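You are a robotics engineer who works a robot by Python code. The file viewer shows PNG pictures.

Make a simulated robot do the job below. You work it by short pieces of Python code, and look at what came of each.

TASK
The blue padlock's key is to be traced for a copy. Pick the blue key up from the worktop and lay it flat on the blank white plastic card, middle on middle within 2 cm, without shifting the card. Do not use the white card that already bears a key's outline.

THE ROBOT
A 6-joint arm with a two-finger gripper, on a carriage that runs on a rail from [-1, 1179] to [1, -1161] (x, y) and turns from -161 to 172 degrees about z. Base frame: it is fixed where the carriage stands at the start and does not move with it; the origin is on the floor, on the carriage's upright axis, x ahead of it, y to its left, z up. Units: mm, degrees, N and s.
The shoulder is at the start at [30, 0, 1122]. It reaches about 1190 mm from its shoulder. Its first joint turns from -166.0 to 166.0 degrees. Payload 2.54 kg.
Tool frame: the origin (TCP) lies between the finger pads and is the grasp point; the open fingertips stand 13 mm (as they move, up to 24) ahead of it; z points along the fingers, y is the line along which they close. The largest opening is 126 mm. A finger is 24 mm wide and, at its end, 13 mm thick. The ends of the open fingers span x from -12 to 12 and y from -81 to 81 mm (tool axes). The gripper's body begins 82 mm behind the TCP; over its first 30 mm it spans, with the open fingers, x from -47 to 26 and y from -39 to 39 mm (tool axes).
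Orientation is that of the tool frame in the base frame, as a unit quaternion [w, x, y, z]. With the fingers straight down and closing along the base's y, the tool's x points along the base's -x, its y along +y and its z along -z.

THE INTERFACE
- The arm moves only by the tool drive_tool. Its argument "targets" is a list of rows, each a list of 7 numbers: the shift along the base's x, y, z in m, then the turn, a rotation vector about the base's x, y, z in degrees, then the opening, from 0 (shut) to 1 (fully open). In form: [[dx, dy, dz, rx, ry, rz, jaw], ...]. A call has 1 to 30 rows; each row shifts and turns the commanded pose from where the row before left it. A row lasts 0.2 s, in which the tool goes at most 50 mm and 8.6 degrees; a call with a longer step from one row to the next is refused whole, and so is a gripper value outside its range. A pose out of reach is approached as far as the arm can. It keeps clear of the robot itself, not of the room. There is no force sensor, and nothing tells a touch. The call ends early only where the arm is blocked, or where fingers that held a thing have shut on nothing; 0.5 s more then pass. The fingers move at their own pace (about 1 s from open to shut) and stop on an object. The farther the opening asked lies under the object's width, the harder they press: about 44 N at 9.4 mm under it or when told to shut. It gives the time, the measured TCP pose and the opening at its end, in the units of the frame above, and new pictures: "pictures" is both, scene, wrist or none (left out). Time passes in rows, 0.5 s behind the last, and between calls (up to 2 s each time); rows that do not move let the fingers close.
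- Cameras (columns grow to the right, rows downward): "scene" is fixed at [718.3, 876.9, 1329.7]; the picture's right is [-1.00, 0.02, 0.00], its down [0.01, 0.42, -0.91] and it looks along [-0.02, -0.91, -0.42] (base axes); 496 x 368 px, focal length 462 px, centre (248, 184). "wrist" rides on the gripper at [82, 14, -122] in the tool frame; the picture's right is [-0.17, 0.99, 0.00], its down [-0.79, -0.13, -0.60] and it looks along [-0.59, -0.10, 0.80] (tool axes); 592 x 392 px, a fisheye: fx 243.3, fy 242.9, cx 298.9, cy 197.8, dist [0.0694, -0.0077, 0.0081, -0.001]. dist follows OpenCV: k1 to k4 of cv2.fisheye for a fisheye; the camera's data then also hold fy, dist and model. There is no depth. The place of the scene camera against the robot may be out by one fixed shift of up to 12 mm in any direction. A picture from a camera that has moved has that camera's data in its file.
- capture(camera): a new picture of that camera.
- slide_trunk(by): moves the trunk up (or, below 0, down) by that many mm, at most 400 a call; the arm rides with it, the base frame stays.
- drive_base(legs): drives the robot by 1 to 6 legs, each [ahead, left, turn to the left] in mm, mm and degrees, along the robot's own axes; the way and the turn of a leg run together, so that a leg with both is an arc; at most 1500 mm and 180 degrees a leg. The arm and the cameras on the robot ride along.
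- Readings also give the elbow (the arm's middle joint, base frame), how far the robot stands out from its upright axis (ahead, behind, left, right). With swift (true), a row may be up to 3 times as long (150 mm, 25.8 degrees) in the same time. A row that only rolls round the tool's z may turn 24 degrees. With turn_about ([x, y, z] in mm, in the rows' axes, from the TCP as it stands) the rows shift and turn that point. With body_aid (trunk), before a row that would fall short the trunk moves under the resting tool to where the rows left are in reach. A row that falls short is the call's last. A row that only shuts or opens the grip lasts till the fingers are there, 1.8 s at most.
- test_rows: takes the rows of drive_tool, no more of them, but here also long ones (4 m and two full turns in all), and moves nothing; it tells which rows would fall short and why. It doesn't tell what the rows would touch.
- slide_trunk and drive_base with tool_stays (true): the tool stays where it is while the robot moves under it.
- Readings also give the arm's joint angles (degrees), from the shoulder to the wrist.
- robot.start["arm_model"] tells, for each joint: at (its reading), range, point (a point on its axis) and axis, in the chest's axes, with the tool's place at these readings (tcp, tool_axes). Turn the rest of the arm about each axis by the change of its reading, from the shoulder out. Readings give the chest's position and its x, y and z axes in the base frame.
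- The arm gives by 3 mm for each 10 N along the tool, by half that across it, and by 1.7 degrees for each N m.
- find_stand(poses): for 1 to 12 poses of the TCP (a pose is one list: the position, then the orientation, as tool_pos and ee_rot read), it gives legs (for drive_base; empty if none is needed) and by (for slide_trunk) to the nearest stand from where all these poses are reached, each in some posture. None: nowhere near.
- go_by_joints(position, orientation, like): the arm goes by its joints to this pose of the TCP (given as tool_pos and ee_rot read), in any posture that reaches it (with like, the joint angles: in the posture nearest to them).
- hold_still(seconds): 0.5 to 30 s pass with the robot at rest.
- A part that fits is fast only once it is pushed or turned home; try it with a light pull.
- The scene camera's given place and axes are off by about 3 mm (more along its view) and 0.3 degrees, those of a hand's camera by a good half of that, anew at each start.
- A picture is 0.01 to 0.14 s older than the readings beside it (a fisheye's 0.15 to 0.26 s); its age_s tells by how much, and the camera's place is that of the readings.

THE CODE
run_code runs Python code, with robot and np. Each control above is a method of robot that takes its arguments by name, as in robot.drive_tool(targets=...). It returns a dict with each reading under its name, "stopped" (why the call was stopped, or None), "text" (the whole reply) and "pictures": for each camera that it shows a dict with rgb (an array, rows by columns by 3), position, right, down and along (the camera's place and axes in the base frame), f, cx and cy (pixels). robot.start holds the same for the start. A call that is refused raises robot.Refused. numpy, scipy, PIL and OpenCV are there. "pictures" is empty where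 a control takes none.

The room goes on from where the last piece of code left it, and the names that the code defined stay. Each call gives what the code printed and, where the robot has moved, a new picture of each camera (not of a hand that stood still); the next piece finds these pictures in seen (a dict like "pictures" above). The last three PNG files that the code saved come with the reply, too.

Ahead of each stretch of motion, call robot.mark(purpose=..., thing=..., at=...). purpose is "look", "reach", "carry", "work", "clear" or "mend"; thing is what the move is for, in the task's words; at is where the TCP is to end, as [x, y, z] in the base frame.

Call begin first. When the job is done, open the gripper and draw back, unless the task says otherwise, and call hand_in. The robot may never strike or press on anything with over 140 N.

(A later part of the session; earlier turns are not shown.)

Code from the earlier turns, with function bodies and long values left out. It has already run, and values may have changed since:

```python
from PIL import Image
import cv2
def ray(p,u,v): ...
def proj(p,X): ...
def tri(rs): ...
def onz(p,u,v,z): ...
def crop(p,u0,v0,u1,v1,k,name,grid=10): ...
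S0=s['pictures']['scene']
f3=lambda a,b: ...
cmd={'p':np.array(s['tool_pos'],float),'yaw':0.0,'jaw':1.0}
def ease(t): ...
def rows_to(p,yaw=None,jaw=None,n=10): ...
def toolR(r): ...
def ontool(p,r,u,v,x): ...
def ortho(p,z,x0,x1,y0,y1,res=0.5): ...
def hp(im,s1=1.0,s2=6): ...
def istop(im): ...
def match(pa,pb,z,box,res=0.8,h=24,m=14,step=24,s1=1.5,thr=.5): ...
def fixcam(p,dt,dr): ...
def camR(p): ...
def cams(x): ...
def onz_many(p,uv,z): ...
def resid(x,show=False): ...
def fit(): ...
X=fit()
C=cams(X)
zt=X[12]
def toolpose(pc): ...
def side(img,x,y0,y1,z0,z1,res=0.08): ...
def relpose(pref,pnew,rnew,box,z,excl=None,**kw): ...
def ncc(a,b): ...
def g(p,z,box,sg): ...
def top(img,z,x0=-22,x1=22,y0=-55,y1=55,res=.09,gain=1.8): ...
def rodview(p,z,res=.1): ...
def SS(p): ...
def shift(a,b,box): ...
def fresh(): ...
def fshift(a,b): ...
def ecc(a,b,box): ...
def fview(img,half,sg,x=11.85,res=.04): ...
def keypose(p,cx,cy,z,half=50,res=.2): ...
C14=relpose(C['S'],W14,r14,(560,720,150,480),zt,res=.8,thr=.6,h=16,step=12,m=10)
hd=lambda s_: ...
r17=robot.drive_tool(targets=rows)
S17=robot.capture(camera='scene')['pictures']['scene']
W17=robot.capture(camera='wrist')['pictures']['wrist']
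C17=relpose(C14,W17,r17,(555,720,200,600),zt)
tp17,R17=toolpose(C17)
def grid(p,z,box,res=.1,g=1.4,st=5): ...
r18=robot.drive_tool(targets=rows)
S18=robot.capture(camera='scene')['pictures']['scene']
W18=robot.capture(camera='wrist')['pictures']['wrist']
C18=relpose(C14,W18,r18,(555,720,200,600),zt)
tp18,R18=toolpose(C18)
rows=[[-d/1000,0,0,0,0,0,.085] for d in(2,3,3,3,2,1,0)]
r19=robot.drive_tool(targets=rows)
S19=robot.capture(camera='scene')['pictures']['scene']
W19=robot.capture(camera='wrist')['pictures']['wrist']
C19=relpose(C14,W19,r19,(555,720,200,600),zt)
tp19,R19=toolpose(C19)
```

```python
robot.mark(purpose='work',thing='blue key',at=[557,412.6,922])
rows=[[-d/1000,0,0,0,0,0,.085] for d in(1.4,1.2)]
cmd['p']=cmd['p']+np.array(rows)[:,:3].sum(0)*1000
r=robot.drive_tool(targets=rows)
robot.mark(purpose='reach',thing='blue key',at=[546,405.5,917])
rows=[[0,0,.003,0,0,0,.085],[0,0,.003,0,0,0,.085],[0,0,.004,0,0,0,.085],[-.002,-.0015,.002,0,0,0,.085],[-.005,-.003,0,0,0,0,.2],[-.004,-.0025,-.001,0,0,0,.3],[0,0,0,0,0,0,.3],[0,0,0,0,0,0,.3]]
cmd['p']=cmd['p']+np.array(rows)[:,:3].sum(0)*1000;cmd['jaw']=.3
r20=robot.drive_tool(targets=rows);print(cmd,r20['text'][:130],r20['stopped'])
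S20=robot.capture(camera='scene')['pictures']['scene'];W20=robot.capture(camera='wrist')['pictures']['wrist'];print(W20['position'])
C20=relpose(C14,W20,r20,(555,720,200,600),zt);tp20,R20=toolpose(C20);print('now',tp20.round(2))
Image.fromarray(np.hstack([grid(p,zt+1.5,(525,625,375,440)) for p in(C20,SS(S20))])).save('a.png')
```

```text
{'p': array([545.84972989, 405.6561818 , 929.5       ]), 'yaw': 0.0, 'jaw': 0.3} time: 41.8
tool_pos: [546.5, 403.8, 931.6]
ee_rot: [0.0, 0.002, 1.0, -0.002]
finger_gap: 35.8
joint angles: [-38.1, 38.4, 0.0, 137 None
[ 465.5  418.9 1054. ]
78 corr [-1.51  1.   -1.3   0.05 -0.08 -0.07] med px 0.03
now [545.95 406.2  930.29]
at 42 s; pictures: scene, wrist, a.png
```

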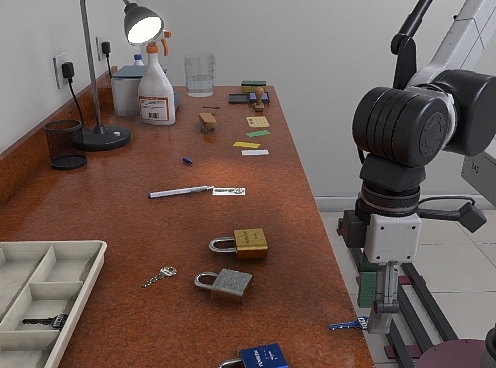

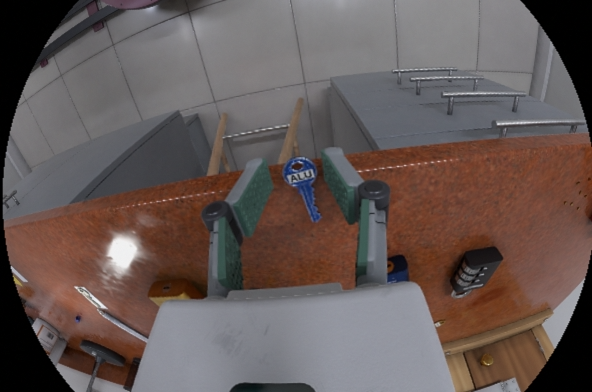

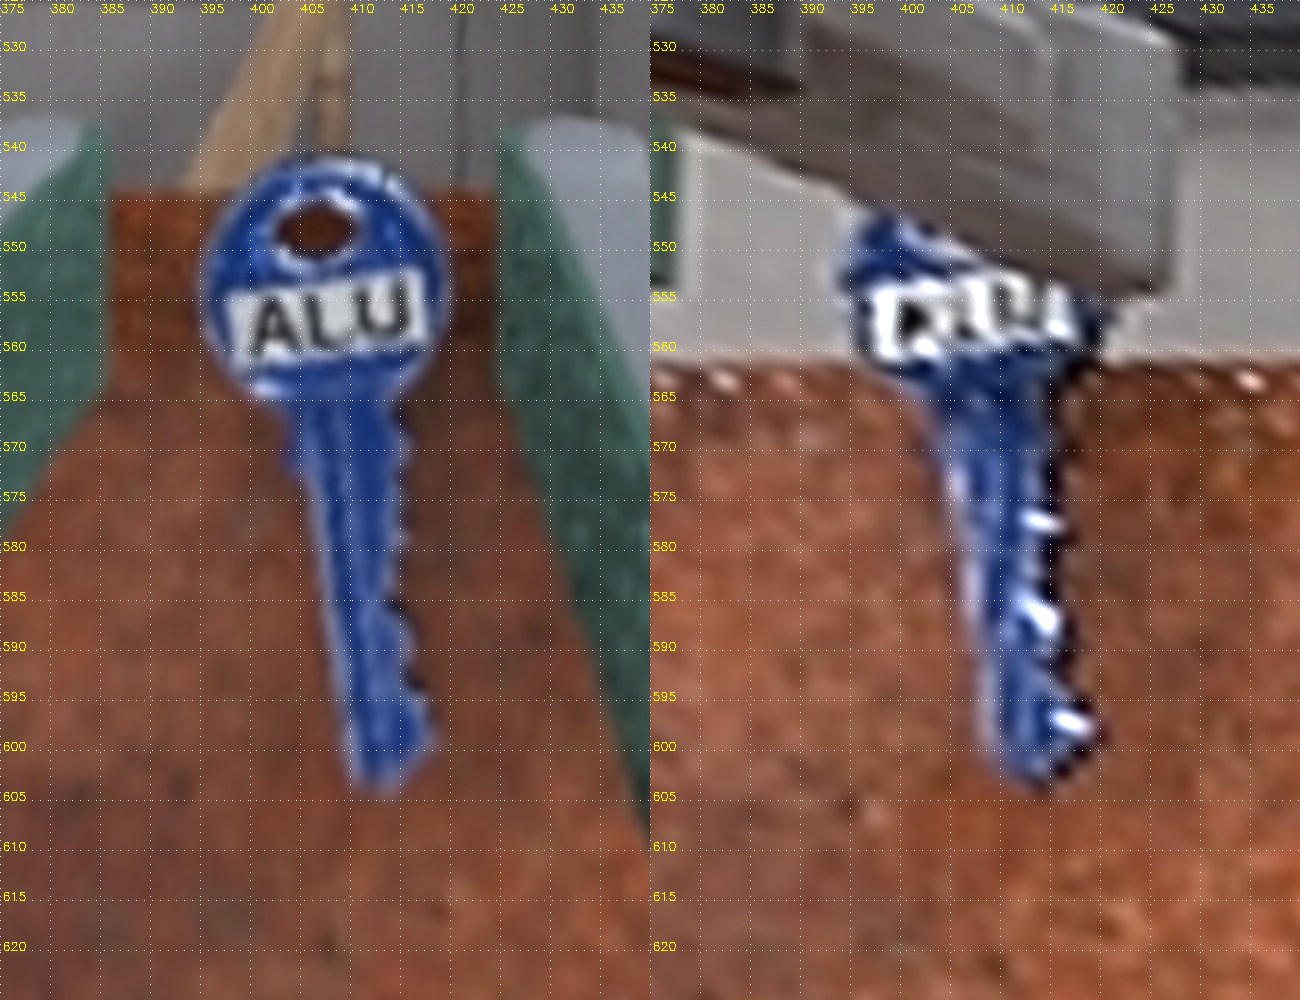

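```python
robot.mark(purpose='reach',thing='blue key',at=[546,407,916])
rows=rows_to([545.7,406.9,915.6],n=4)+[[0,0,0,0,0,0,.3]]
r21=robot.drive_tool(targets=rows);print(cmd,r21['text'][:130],r21['stopped'])
S21=robot.capture(camera='scene')['pictures']['scene'];W21=robot.capture(camera='wrist')['pictures']['wrist'];print(W21['position'])
C21=relpose(C14,W21,r21,(555,720,200,600),zt);tp21,R21=toolpose(C21);print('now',tp21.round(2))
Image.fromarray(top(W21['rgb'],tp21[2]-zt-1.5,x0=-65,x1=22,y0=-40,y1=40,gain=1.4)).save('a.png')
crop(S21,320,280,410,355,11,'b.png')
```

```text
{'p': array([545.7, 406.9, 915.6]), 'yaw': 0.0, 'jaw': 0.3} time: 43.2
tool_pos: [545.3, 405.3, 916.9]
ee_rot: [0.0, 0.002, 1.0, -0.002]
finger_gap: 35.8
joint angles: [-38.2, 39.8, 0.0, 139 None
[ 464.7  418.7 1039.1]
75 corr [-1.77  2.04 -0.48  0.02 -0.01 -0.09] med px 0.036
now [544.81 406.98 916.17]
at 43 s; pictures: scene, wrist, a.png, b.png
```

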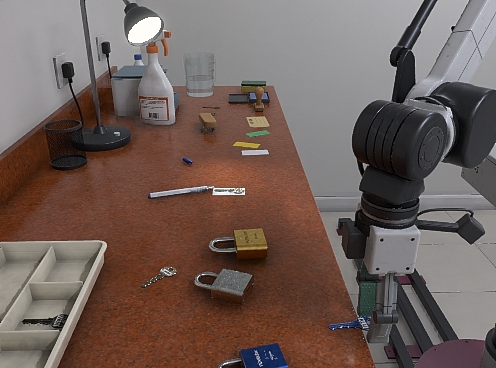

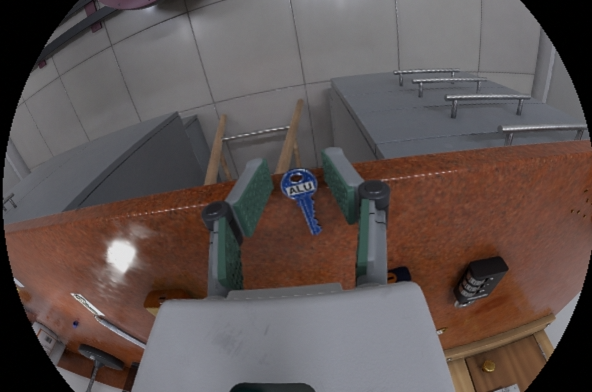

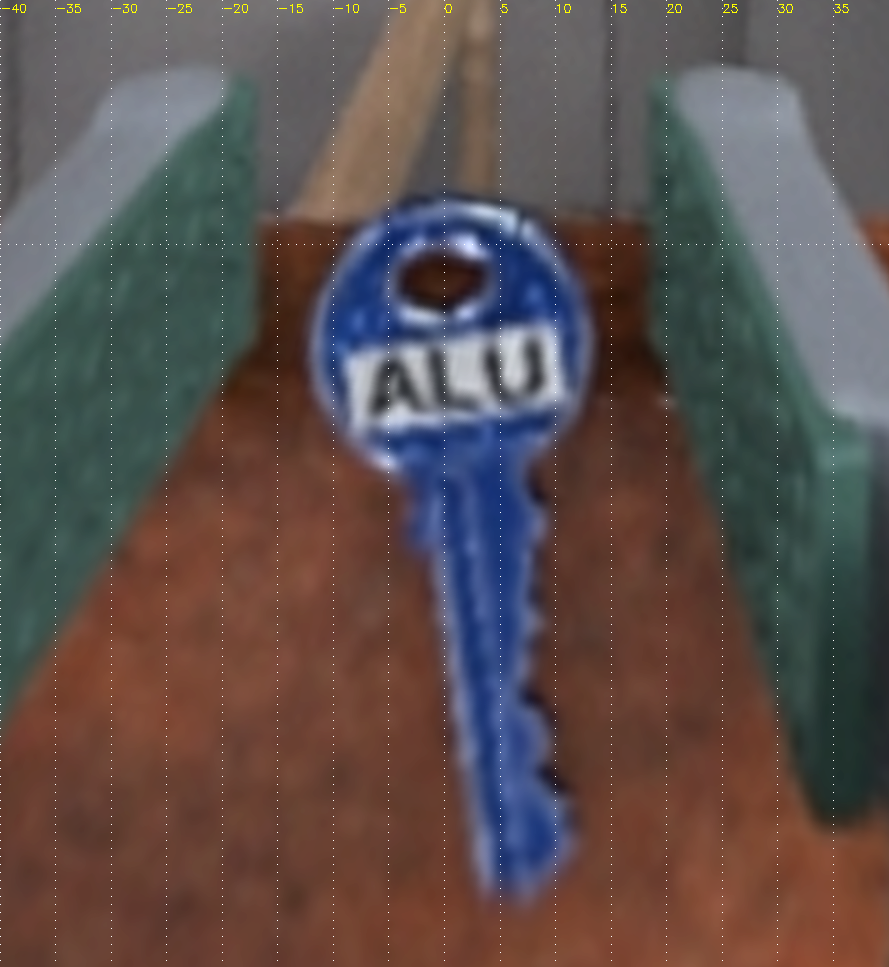

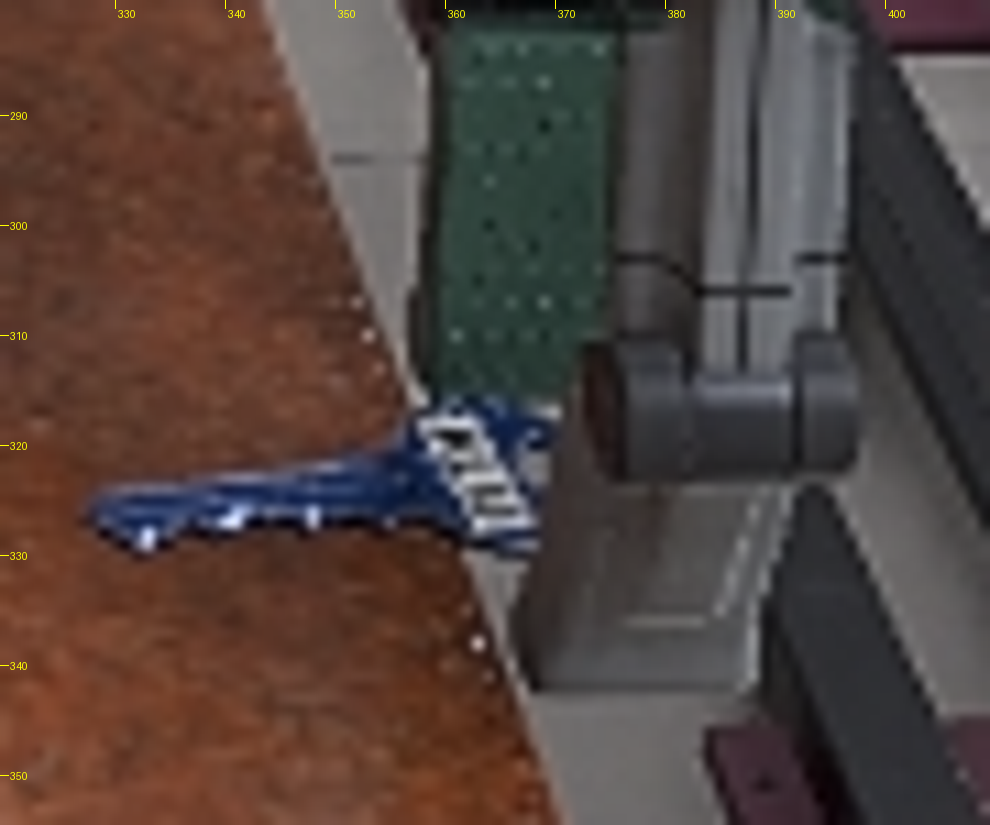

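```python
robot.mark(purpose='reach',thing='blue key',at=[547,407.5,916])
rows=[[.0016,.0006,0,0,0,0,.27],[0,0,0,0,0,0,.235],[0,0,0,0,0,0,.2],[0,0,0,0,0,0,.165],[0,0,0,0,0,0,.165],[0,0,0,0,0,0,.165]]
cmd['p']=cmd['p']+np.array(rows)[:,:3].sum(0)*1000;cmd['jaw']=.165
r22=robot.drive_tool(targets=rows);print(cmd,r22['text'][:130],r22['stopped'])
S22=robot.capture(camera='scene')['pictures']['scene'];W22=robot.capture(camera='wrist')['pictures']['wrist'];print(W22['position'])
C22=relpose(C14,W22,r22,(555,720,200,600),zt);tp22,R22=toolpose(C22);print('now',tp22.round(2))
tv=lambda w:top(w['rgb'],16.6,x0=-65,x1=22,y0=-30,y1=30,gain=1.4)
Image.fromarray(np.hstack([tv(W21),tv(W22)])).save('a.png')
crop(S22,320,280,410,355,11,'b.png')
```

```text
{'p': array([547.3, 407.5, 915.6]), 'yaw': 0.0, 'jaw': 0.165} time: 44.8
tool_pos: [546.3, 404.1, 917.1]
ee_rot: [0.0, 0.002, 1.0, -0.002]
finger_gap: 22.8
joint angles: [-38.1, 39.9, 0.0, 139 None
[ 465.4  419.5 1040.4]
82 corr [-1.08  1.25 -2.31 -0.11  0.08 -0.01] med px 0.037
now [546.19 406.97 915.63]
at 45 s; pictures: scene, wrist, a.png, b.png
```

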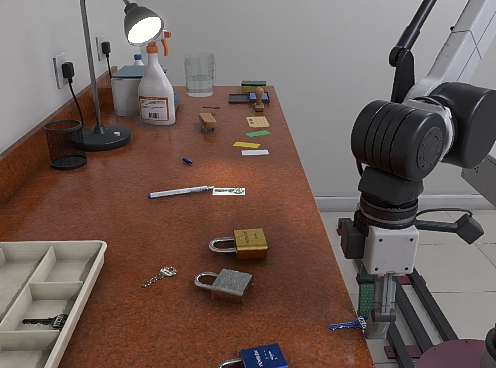

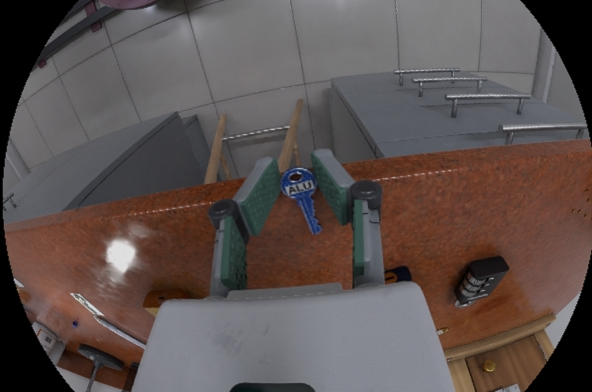

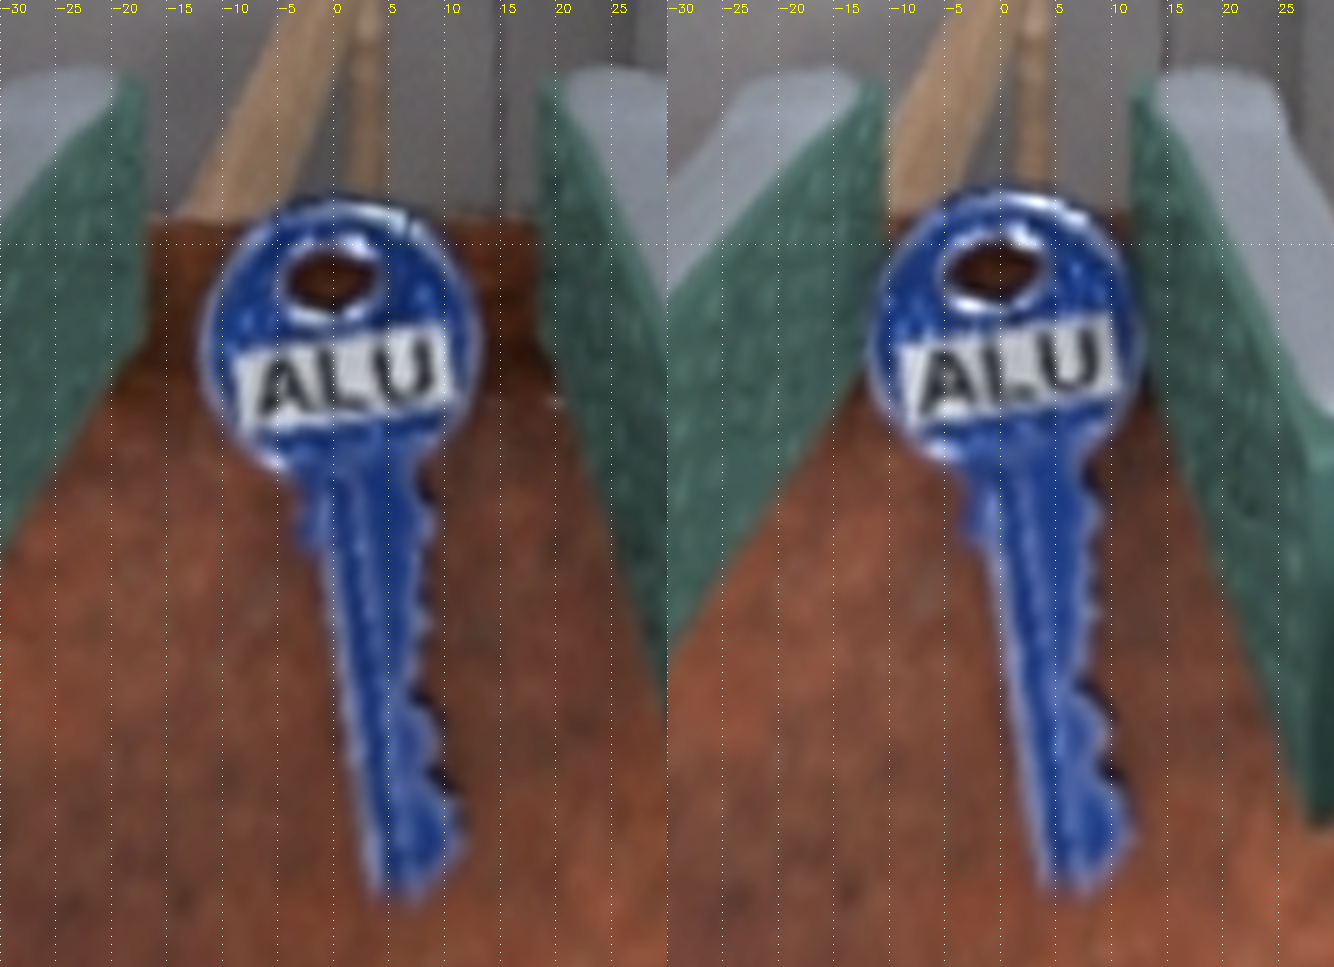

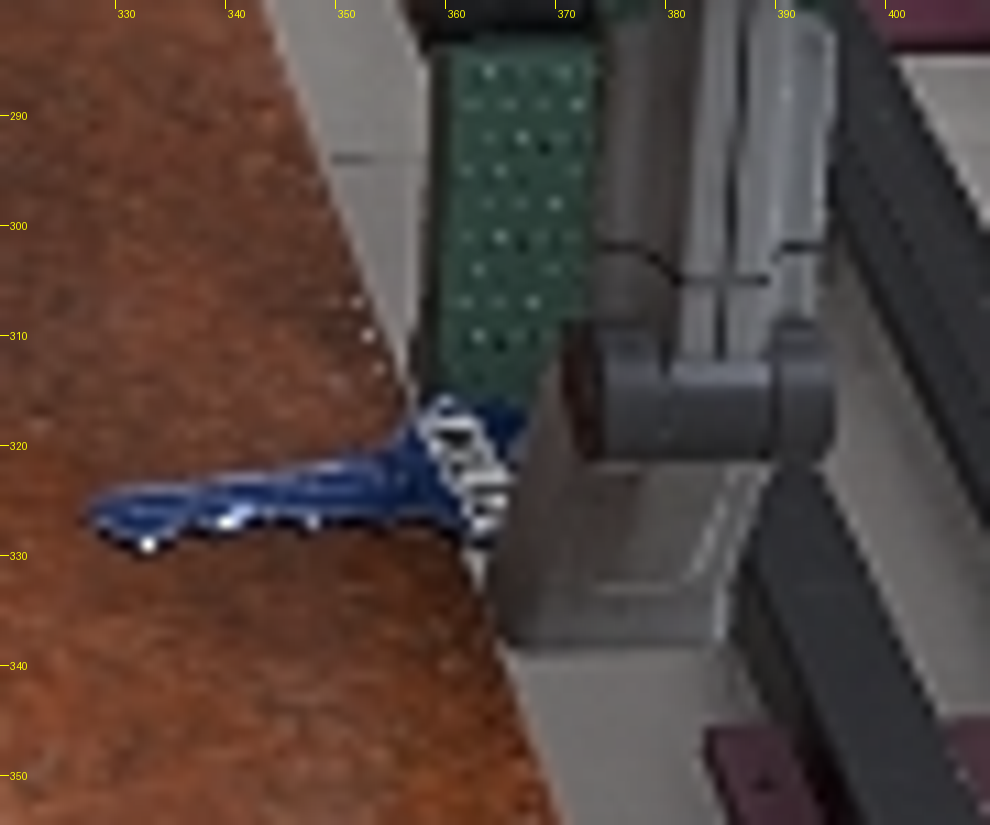

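```python
robot.mark(purpose='carry',thing='blue key',at=[590,385,940])
rows=[[0,0,.003,0,0,0,.165],[0,0,.006,0,0,0,.165],[.003,0,.004,0,0,0,.165],[.011,-.002,.003,0,0,0,.165],[.015,-.007,.003,0,0,0,.165],[.010,-.009,.003,0,0,0,.165],[.004,-.005,.002,0,0,0,.165]]
cmd['p']=cmd['p']+np.array(rows)[:,:3].sum(0)*1000
r23=robot.drive_tool(targets=rows);print(cmd,r23['text'][:130],r23['stopped'])
S23=robot.capture(camera='scene')['pictures']['scene'];W23=robot.capture(camera='wrist')['pictures']['wrist']
Image.fromarray(np.hstack([tv(W22),tv(W23)])).save('a.png')
crop(S23,285,255,375,330,11,'b.png')
cc=np.array([onz(C['S'],*q,zt+.8) for q in [(241.3,149.5),(267,149),(268.5,154),(241.6,154.8)]]);print(cc.round(1),cc.mean(0))
```

```text
{'p': array([590.3, 384.5, 939.6]), 'yaw': 0.0, 'jaw': 0.165} time: 46.7
tool_pos: [589.0, 382.3, 941.6]
ee_rot: [-0.001, 0.002, 1.0, -0.002]
finger_gap: 22.8
joint angles: [-34.4, 39.6, 0.0,  None
[[ 703.  -245.   898.9]
 [ 636.5 -246.9  898.9]
 [ 635.2 -210.7  898.9]
 [ 702.9 -207.   898.9]] [ 669.43706498 -227.41707603  898.90035862]
at 47 s; pictures: scene, wrist, a.png, b.png
```

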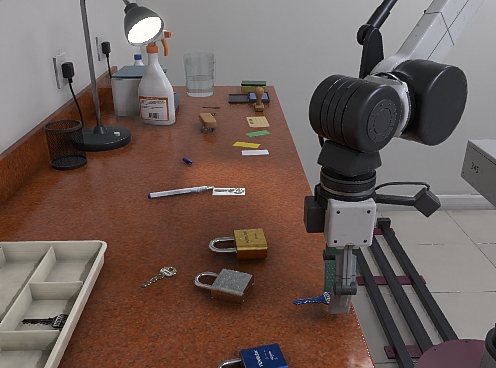

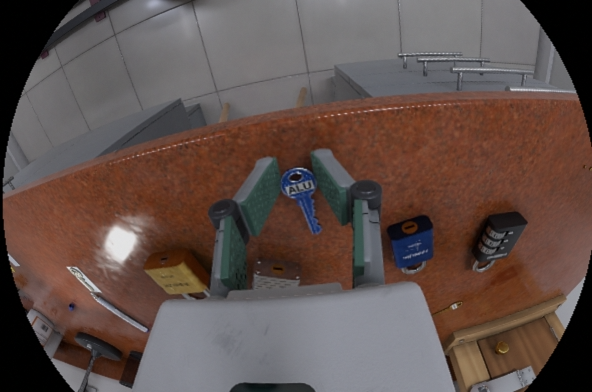

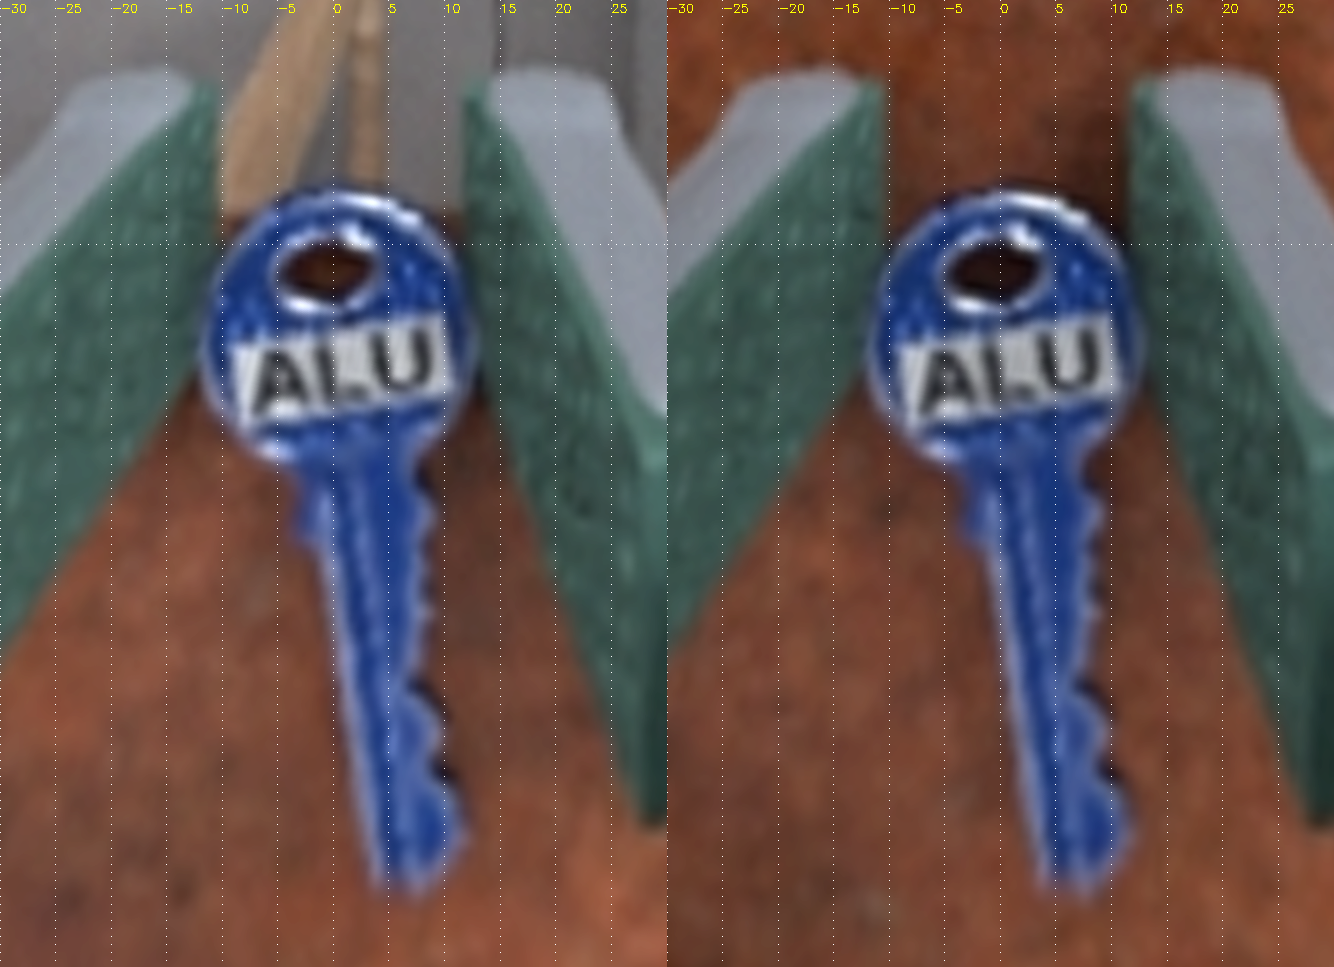

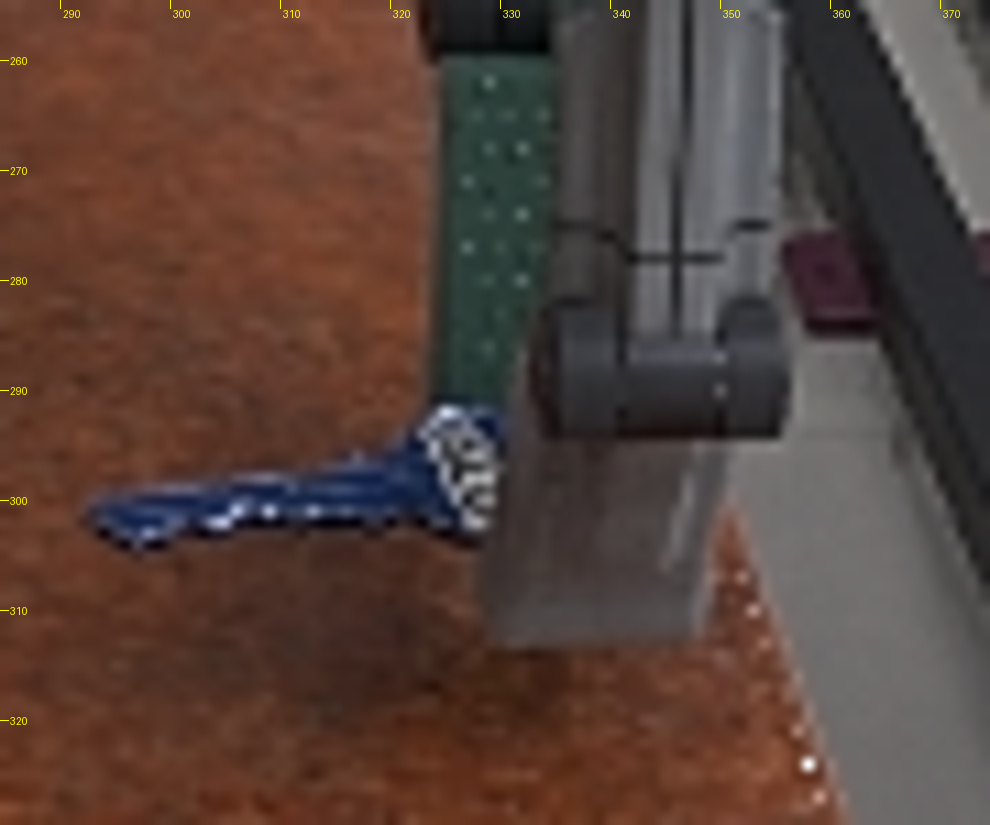

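```python
robot.mark(purpose='carry',thing='blue key',at=[642,-228,924])
p0=cmd['p'].copy();n=20;t=np.linspace(0,1,n+1);e=ease(t)
P=np.stack([p0[0]+(642-p0[0])*e,p0[1]+(-227-p0[1])*e,p0[2]+(952-p0[2])*t+28*np.sin(np.pi*t)],1)
rows=[[*map(float,(P[i+1]-P[i])/1000),0,0,float(-5*(e[i+1]-e[i])),.165] for i in range(n)]+[[0,0,0,0,0,0,.165]]
cmd.update(p=P[-1],yaw=-5.)
r24=robot.drive_tool(targets=rows);print(cmd,r24['text'][:130],r24['stopped'])
S24=robot.capture(camera='scene')['pictures']['scene'];W24=robot.capture(camera='wrist')['pictures']['wrist']
R=toolR(r24);C24=fixcam(W24,R@X[:3],R@X[3:6]);print(toolpose(C24)[0].round(1))
Image.fromarray(grid(C24,zt+.8,(600,750,-320,-170),res=.15,g=1.,st=10)).save('a.png')
Image.fromarray(np.hstack([tv(W23),tv(W24)])).save('b.png')
```

```text
{'p': array([ 642., -227.,  952.]), 'yaw': -5.0, 'jaw': 0.165} time: 51.3
tool_pos: [643.2, -229.3, 952.1]
ee_rot: [0.002, 0.042, 0.999, -0.001]
finger_gap: 22.8
joint angles: [20.4, 36.2, 0.0, None
[ 642.8 -227.   951.8]
at 51 s; pictures: scene, wrist, a.png, b.png
```

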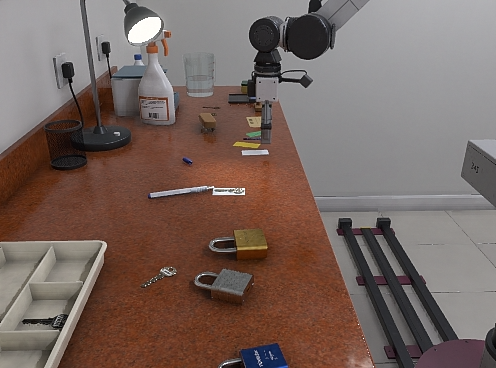

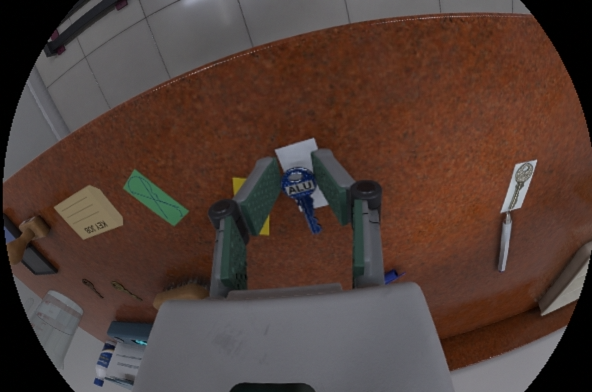

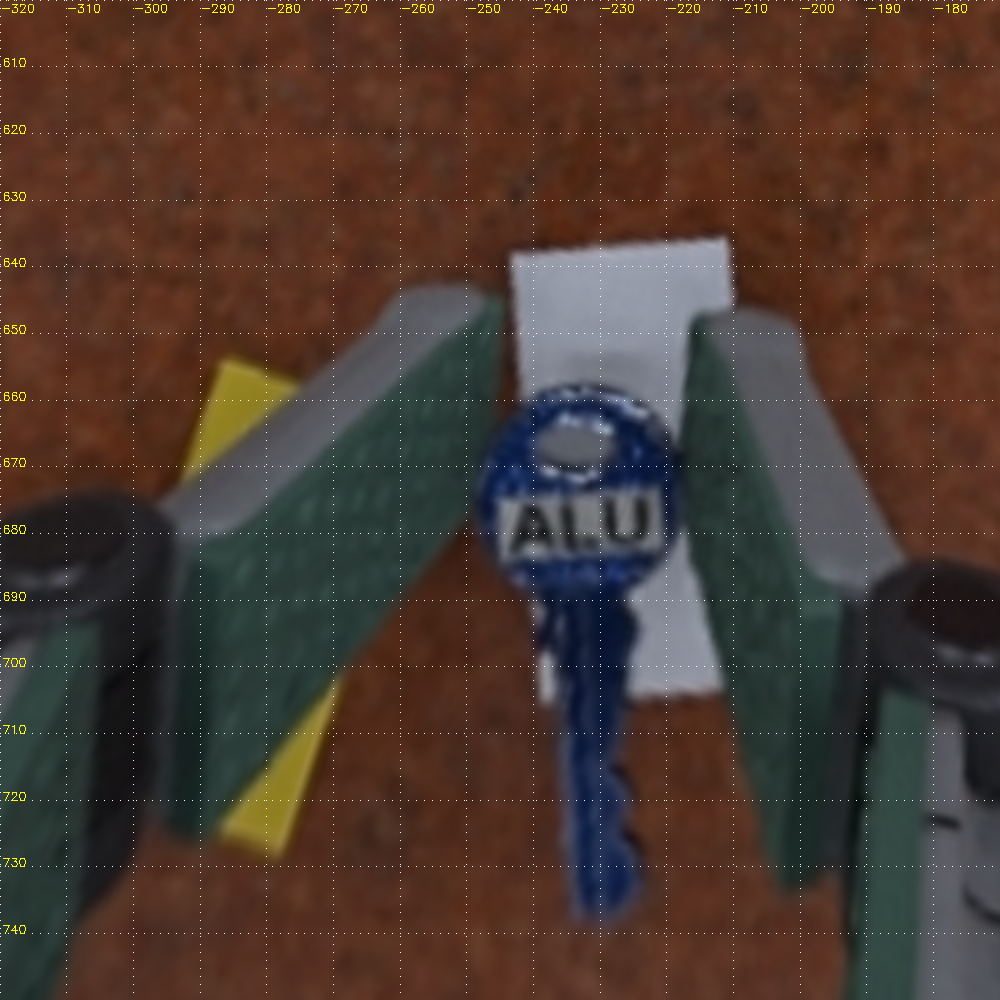

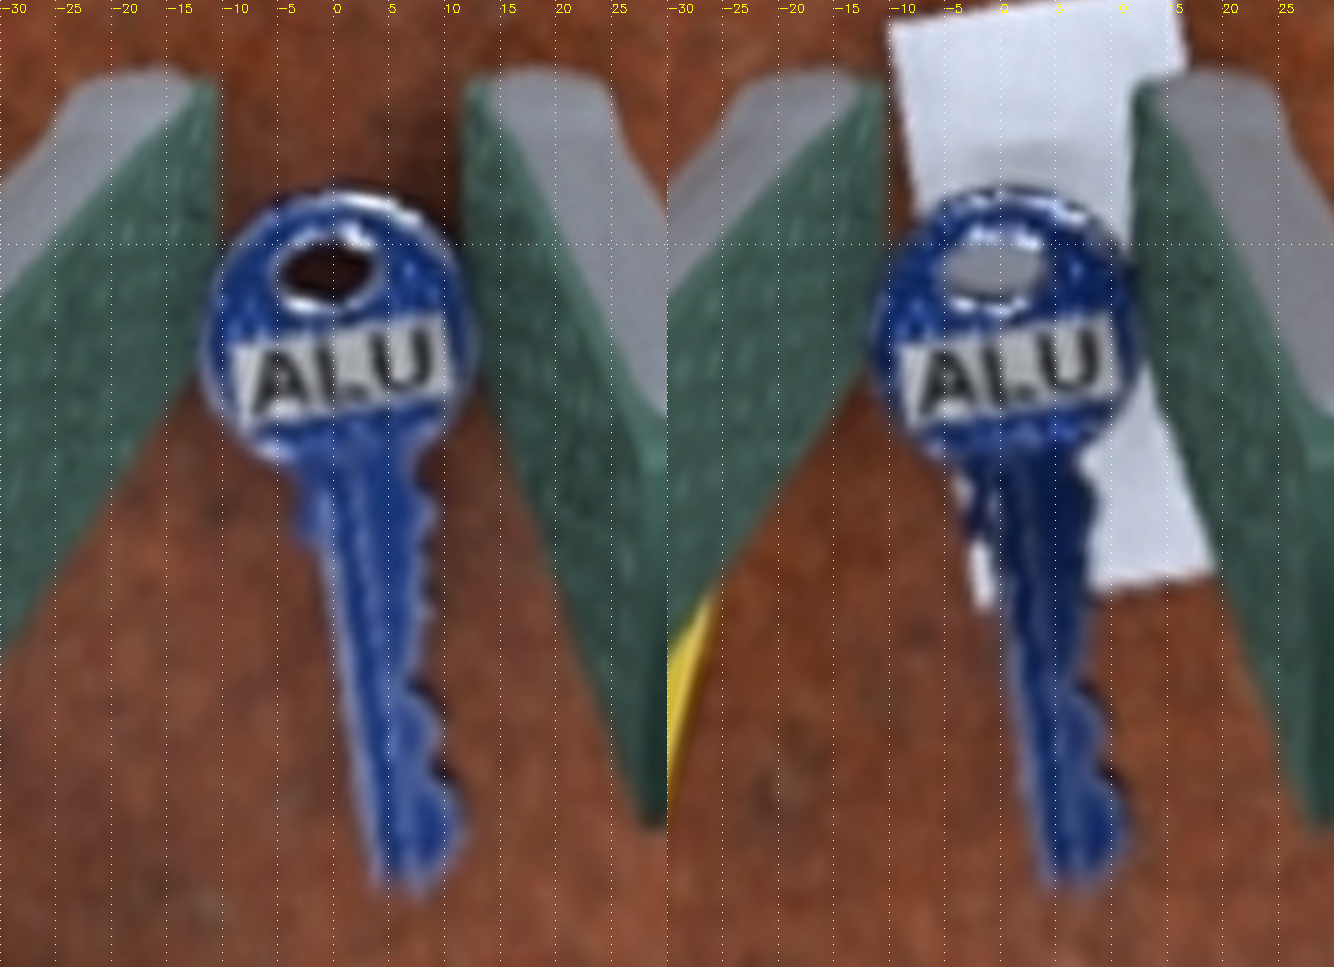

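```python
robot.mark(purpose='carry',thing='blue key',at=[643,-226.3,924])
rows=rows_to([642.9,-226.3,923.9],-2.9,n=6)+[[0,0,0,0,0,0,.165]]
r25=robot.drive_tool(targets=rows);print(cmd,r25['text'][:130],r25['stopped'])
S25=robot.capture(camera='scene')['pictures']['scene'];W25=robot.capture(camera='wrist')['pictures']['wrist'];print(W25['position'])
C25=relpose(C24,W25,r25,(560,800,-450,0),zt);tp25,R25=toolpose(C25);print('now',tp25.round(2))
Image.fromarray(grid(C25,zt+.8,(610,730,-290,-170),res=.12,g=1.,st=10)).save('a.png')
print('key middle',(tp25+R25@[-27,2.9,16.6]).round(1))
```

```text
{'p': array([ 642.9, -226.3,  923.9]), 'yaw': -2.9, 'jaw': 0.165} time: 52.8
tool_pos: [643.0, -228.4, 925.2]
ee_rot: [0.002, 0.027, 1.0, -0.001]
finger_gap: 22.8
joint angles: [20.4, 38.8, 0.0, 1 None
[ 560.3 -208.6 1047.9]
358 corr [ 1.72 -1.45 -1.17  0.05  0.03  0.08] med px 0.03
now [ 643.93 -227.6   924.78]
key middle [ 671.2 -226.2  908.4]
at 53 s; pictures: scene, wrist, a.png
```

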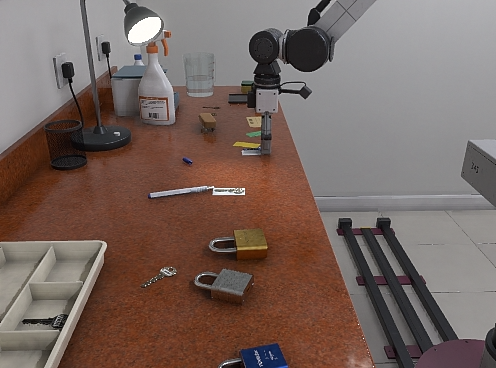

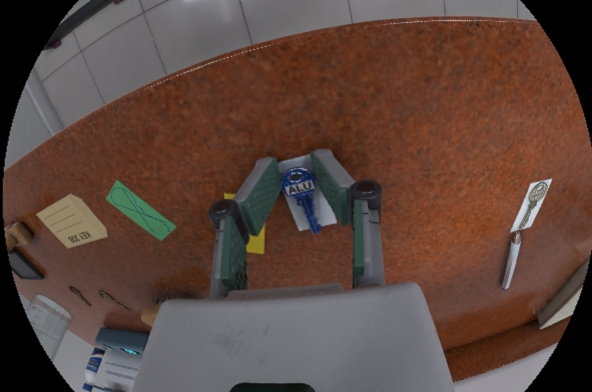

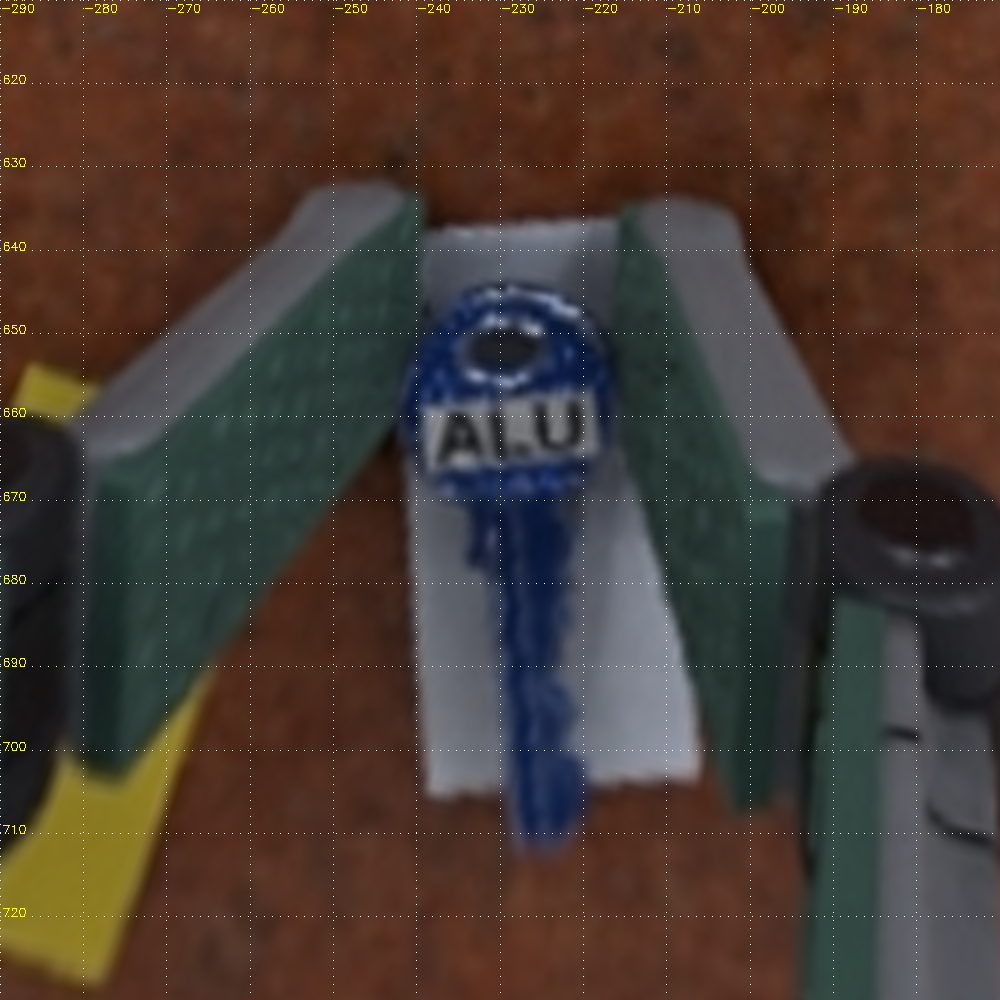

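```python
robot.mark(purpose='carry',thing='blue key',at=[642.5,-225.1,923])
rows=[[-.0004,.0012,-.0008,0,0,0,.165],[0,0,0,0,0,0,.165],[0,0,0,0,0,0,.202],[0,0,0,0,0,0,.202],[0,0,0,0,0,0,.23],[0,0,0,0,0,0,.3],[0,0,0,0,0,0,.3]]
cmd['p']=cmd['p']+np.array(rows)[:,:3].sum(0)*1000;cmd['jaw']=.3
r26=robot.drive_tool(targets=rows);print(cmd,r26['text'][:130],r26['stopped'])
S26=robot.capture(camera='scene')['pictures']['scene'];W26=robot.capture(camera='wrist')['pictures']['wrist']
C26=relpose(C24,W26,r26,(560,800,-450,0),zt);print('now',toolpose(C26)[0].round(2))
Image.fromarray(grid(C26,zt+.8,(610,730,-290,-170),res=.12,g=1.2,st=10)).save('a.png')
```

```text
{'p': array([ 642.5, -225.1,  923.1]), 'yaw': -2.9, 'jaw': 0.3} time: 54.7
tool_pos: [642.8, -227.8, 923.7]
ee_rot: [0.002, 0.027, 1.0, -0.001]
finger_gap: 36.5
joint angles: [20.4, 38.8, 0.0, 1 None
347 corr [ 0.88  0.95 -1.14  0.05 -0.02  0.04] med px 0.031
now [ 643.07 -226.68  922.89]
at 55 s; pictures: scene, wrist, a.png
```

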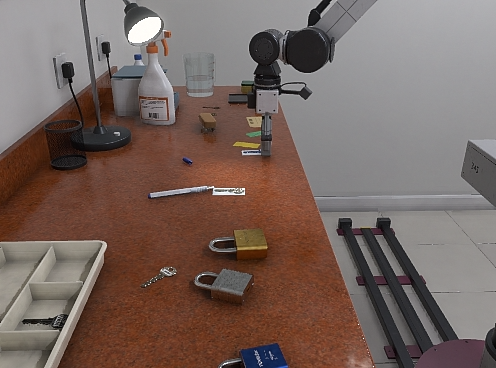

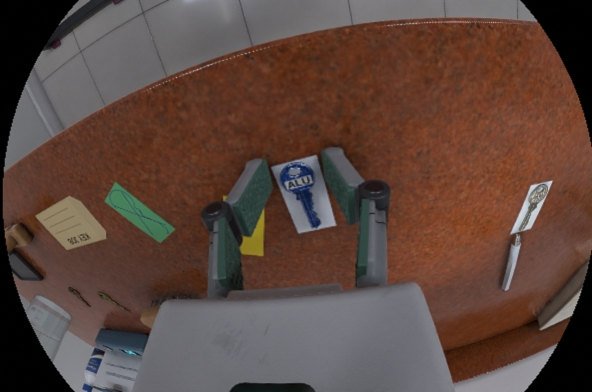

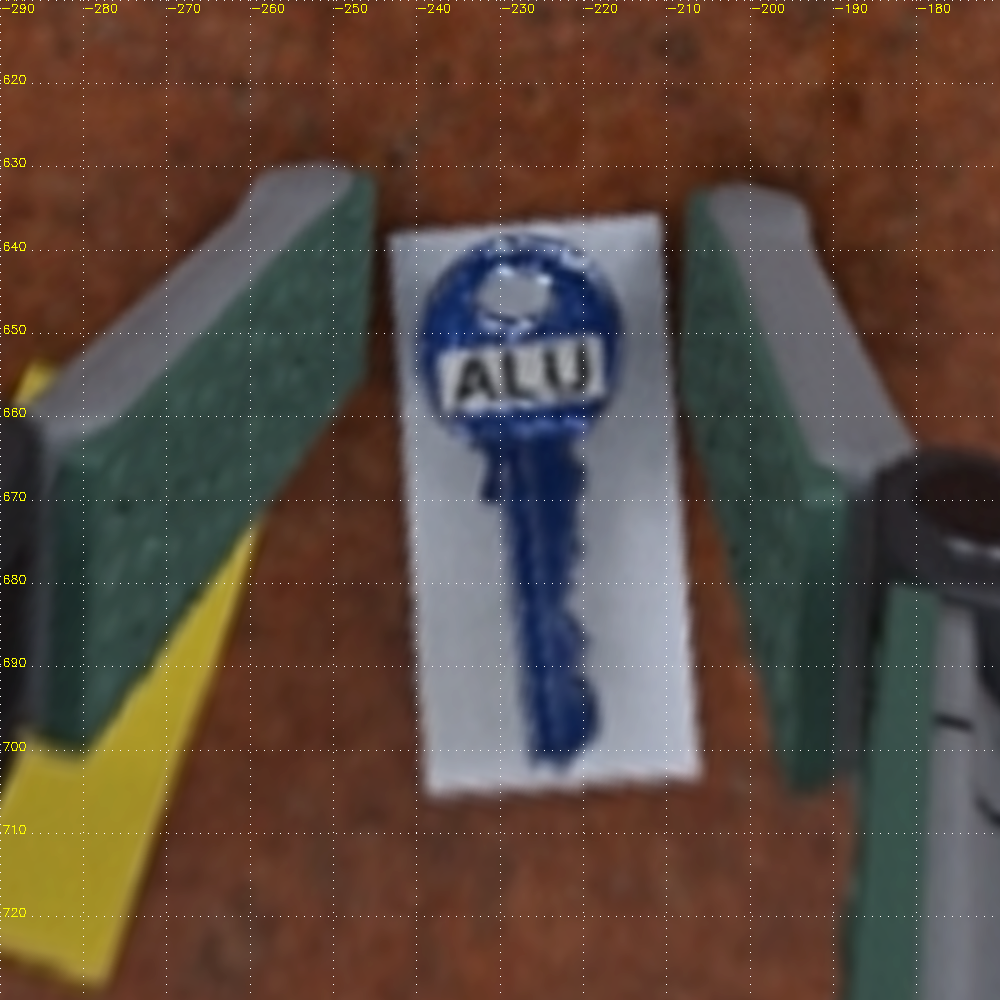

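```python
robot.mark(purpose='clear',thing='blue key',at=[592,-225,1063])
rows=[[0,0,.006,0,0,0,.3],[0,0,.018,0,0,0,.3],[-.005,0,.03,0,0,0,.5],[-.012,0,.034,0,0,0,.75],[-.016,0,.028,0,0,0,1],[-.012,0,.017,0,0,0,1],[-.005,0,.007,0,0,0,1],[0,0,0,0,0,0,1]]
r27=robot.drive_tool(targets=rows);print(r27['text'][:130],r27['stopped'])
S27=robot.capture(camera='scene')['pictures']['scene'];W27=robot.capture(camera='wrist')['pictures']['wrist']
C27=relpose(C24,W27,r27,(560,800,-450,0),zt,res=.8,thr=.7)
Image.fromarray(grid(C27,zt+.8,(610,730,-290,-170),res=.15,g=1.1,st=10)).save('a.png')
d=np.clip(np.abs(S27['rgb'].astype(int)-S0['rgb'].astype(int))*3,0,255).astype(np.uint8)
Image.fromarray(d).resize((992,736)).save('b.png')
```

```text
time: 56.6
tool_pos: [593.5, -226.2, 1063.6]
ee_rot: [0.002, 0.027, 1.0, -0.001]
finger_gap: 124.8
joint angles: [21.9, 22.1, 0.0, None
132 corr [ 0.65  0.13 -1.56  0.14 -0.1   0.09] med px 0.026
at 57 s; pictures: scene, wrist, a.png, b.png
```

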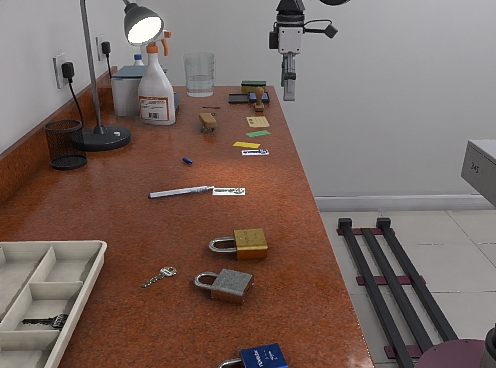

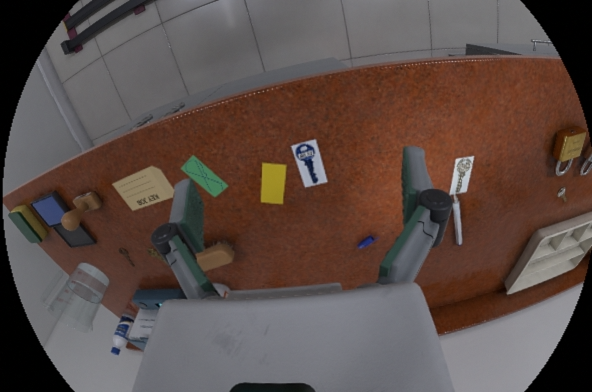

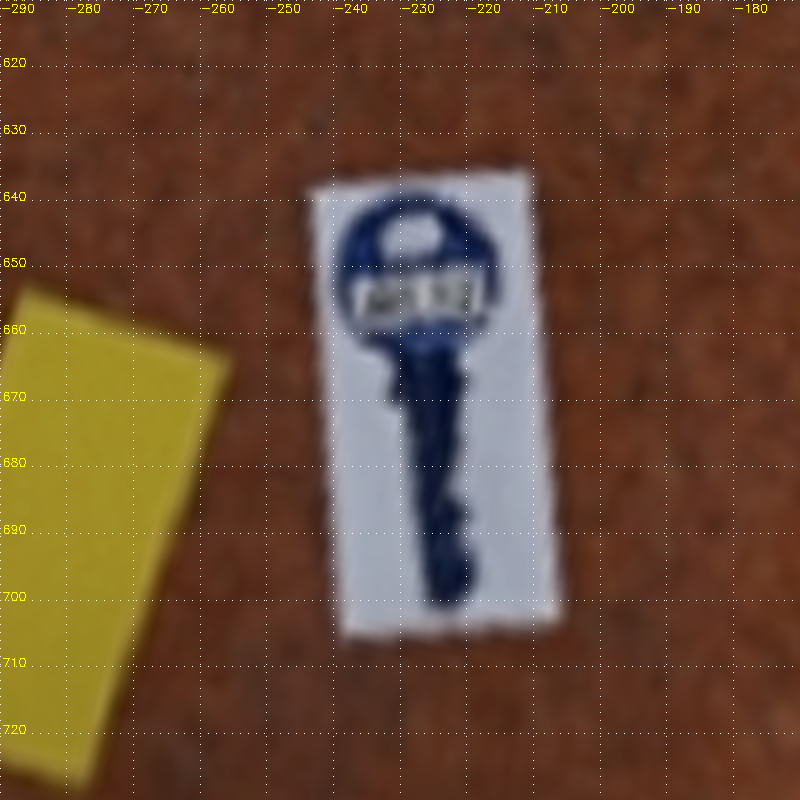

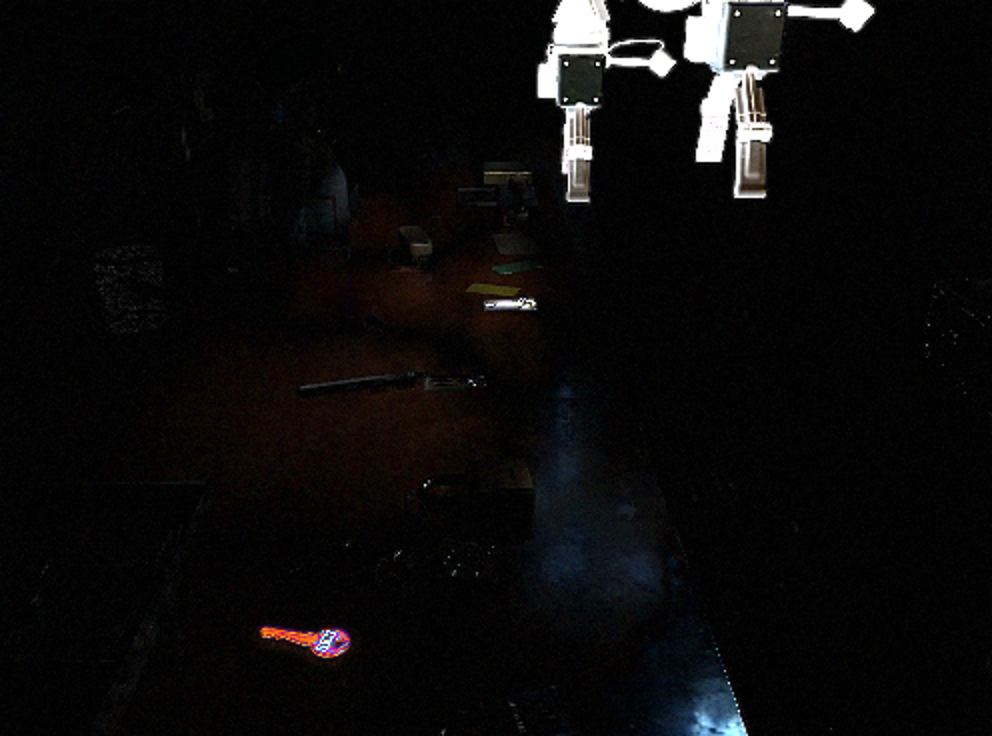

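Request:
hand_in()

```text
Handed in.
```

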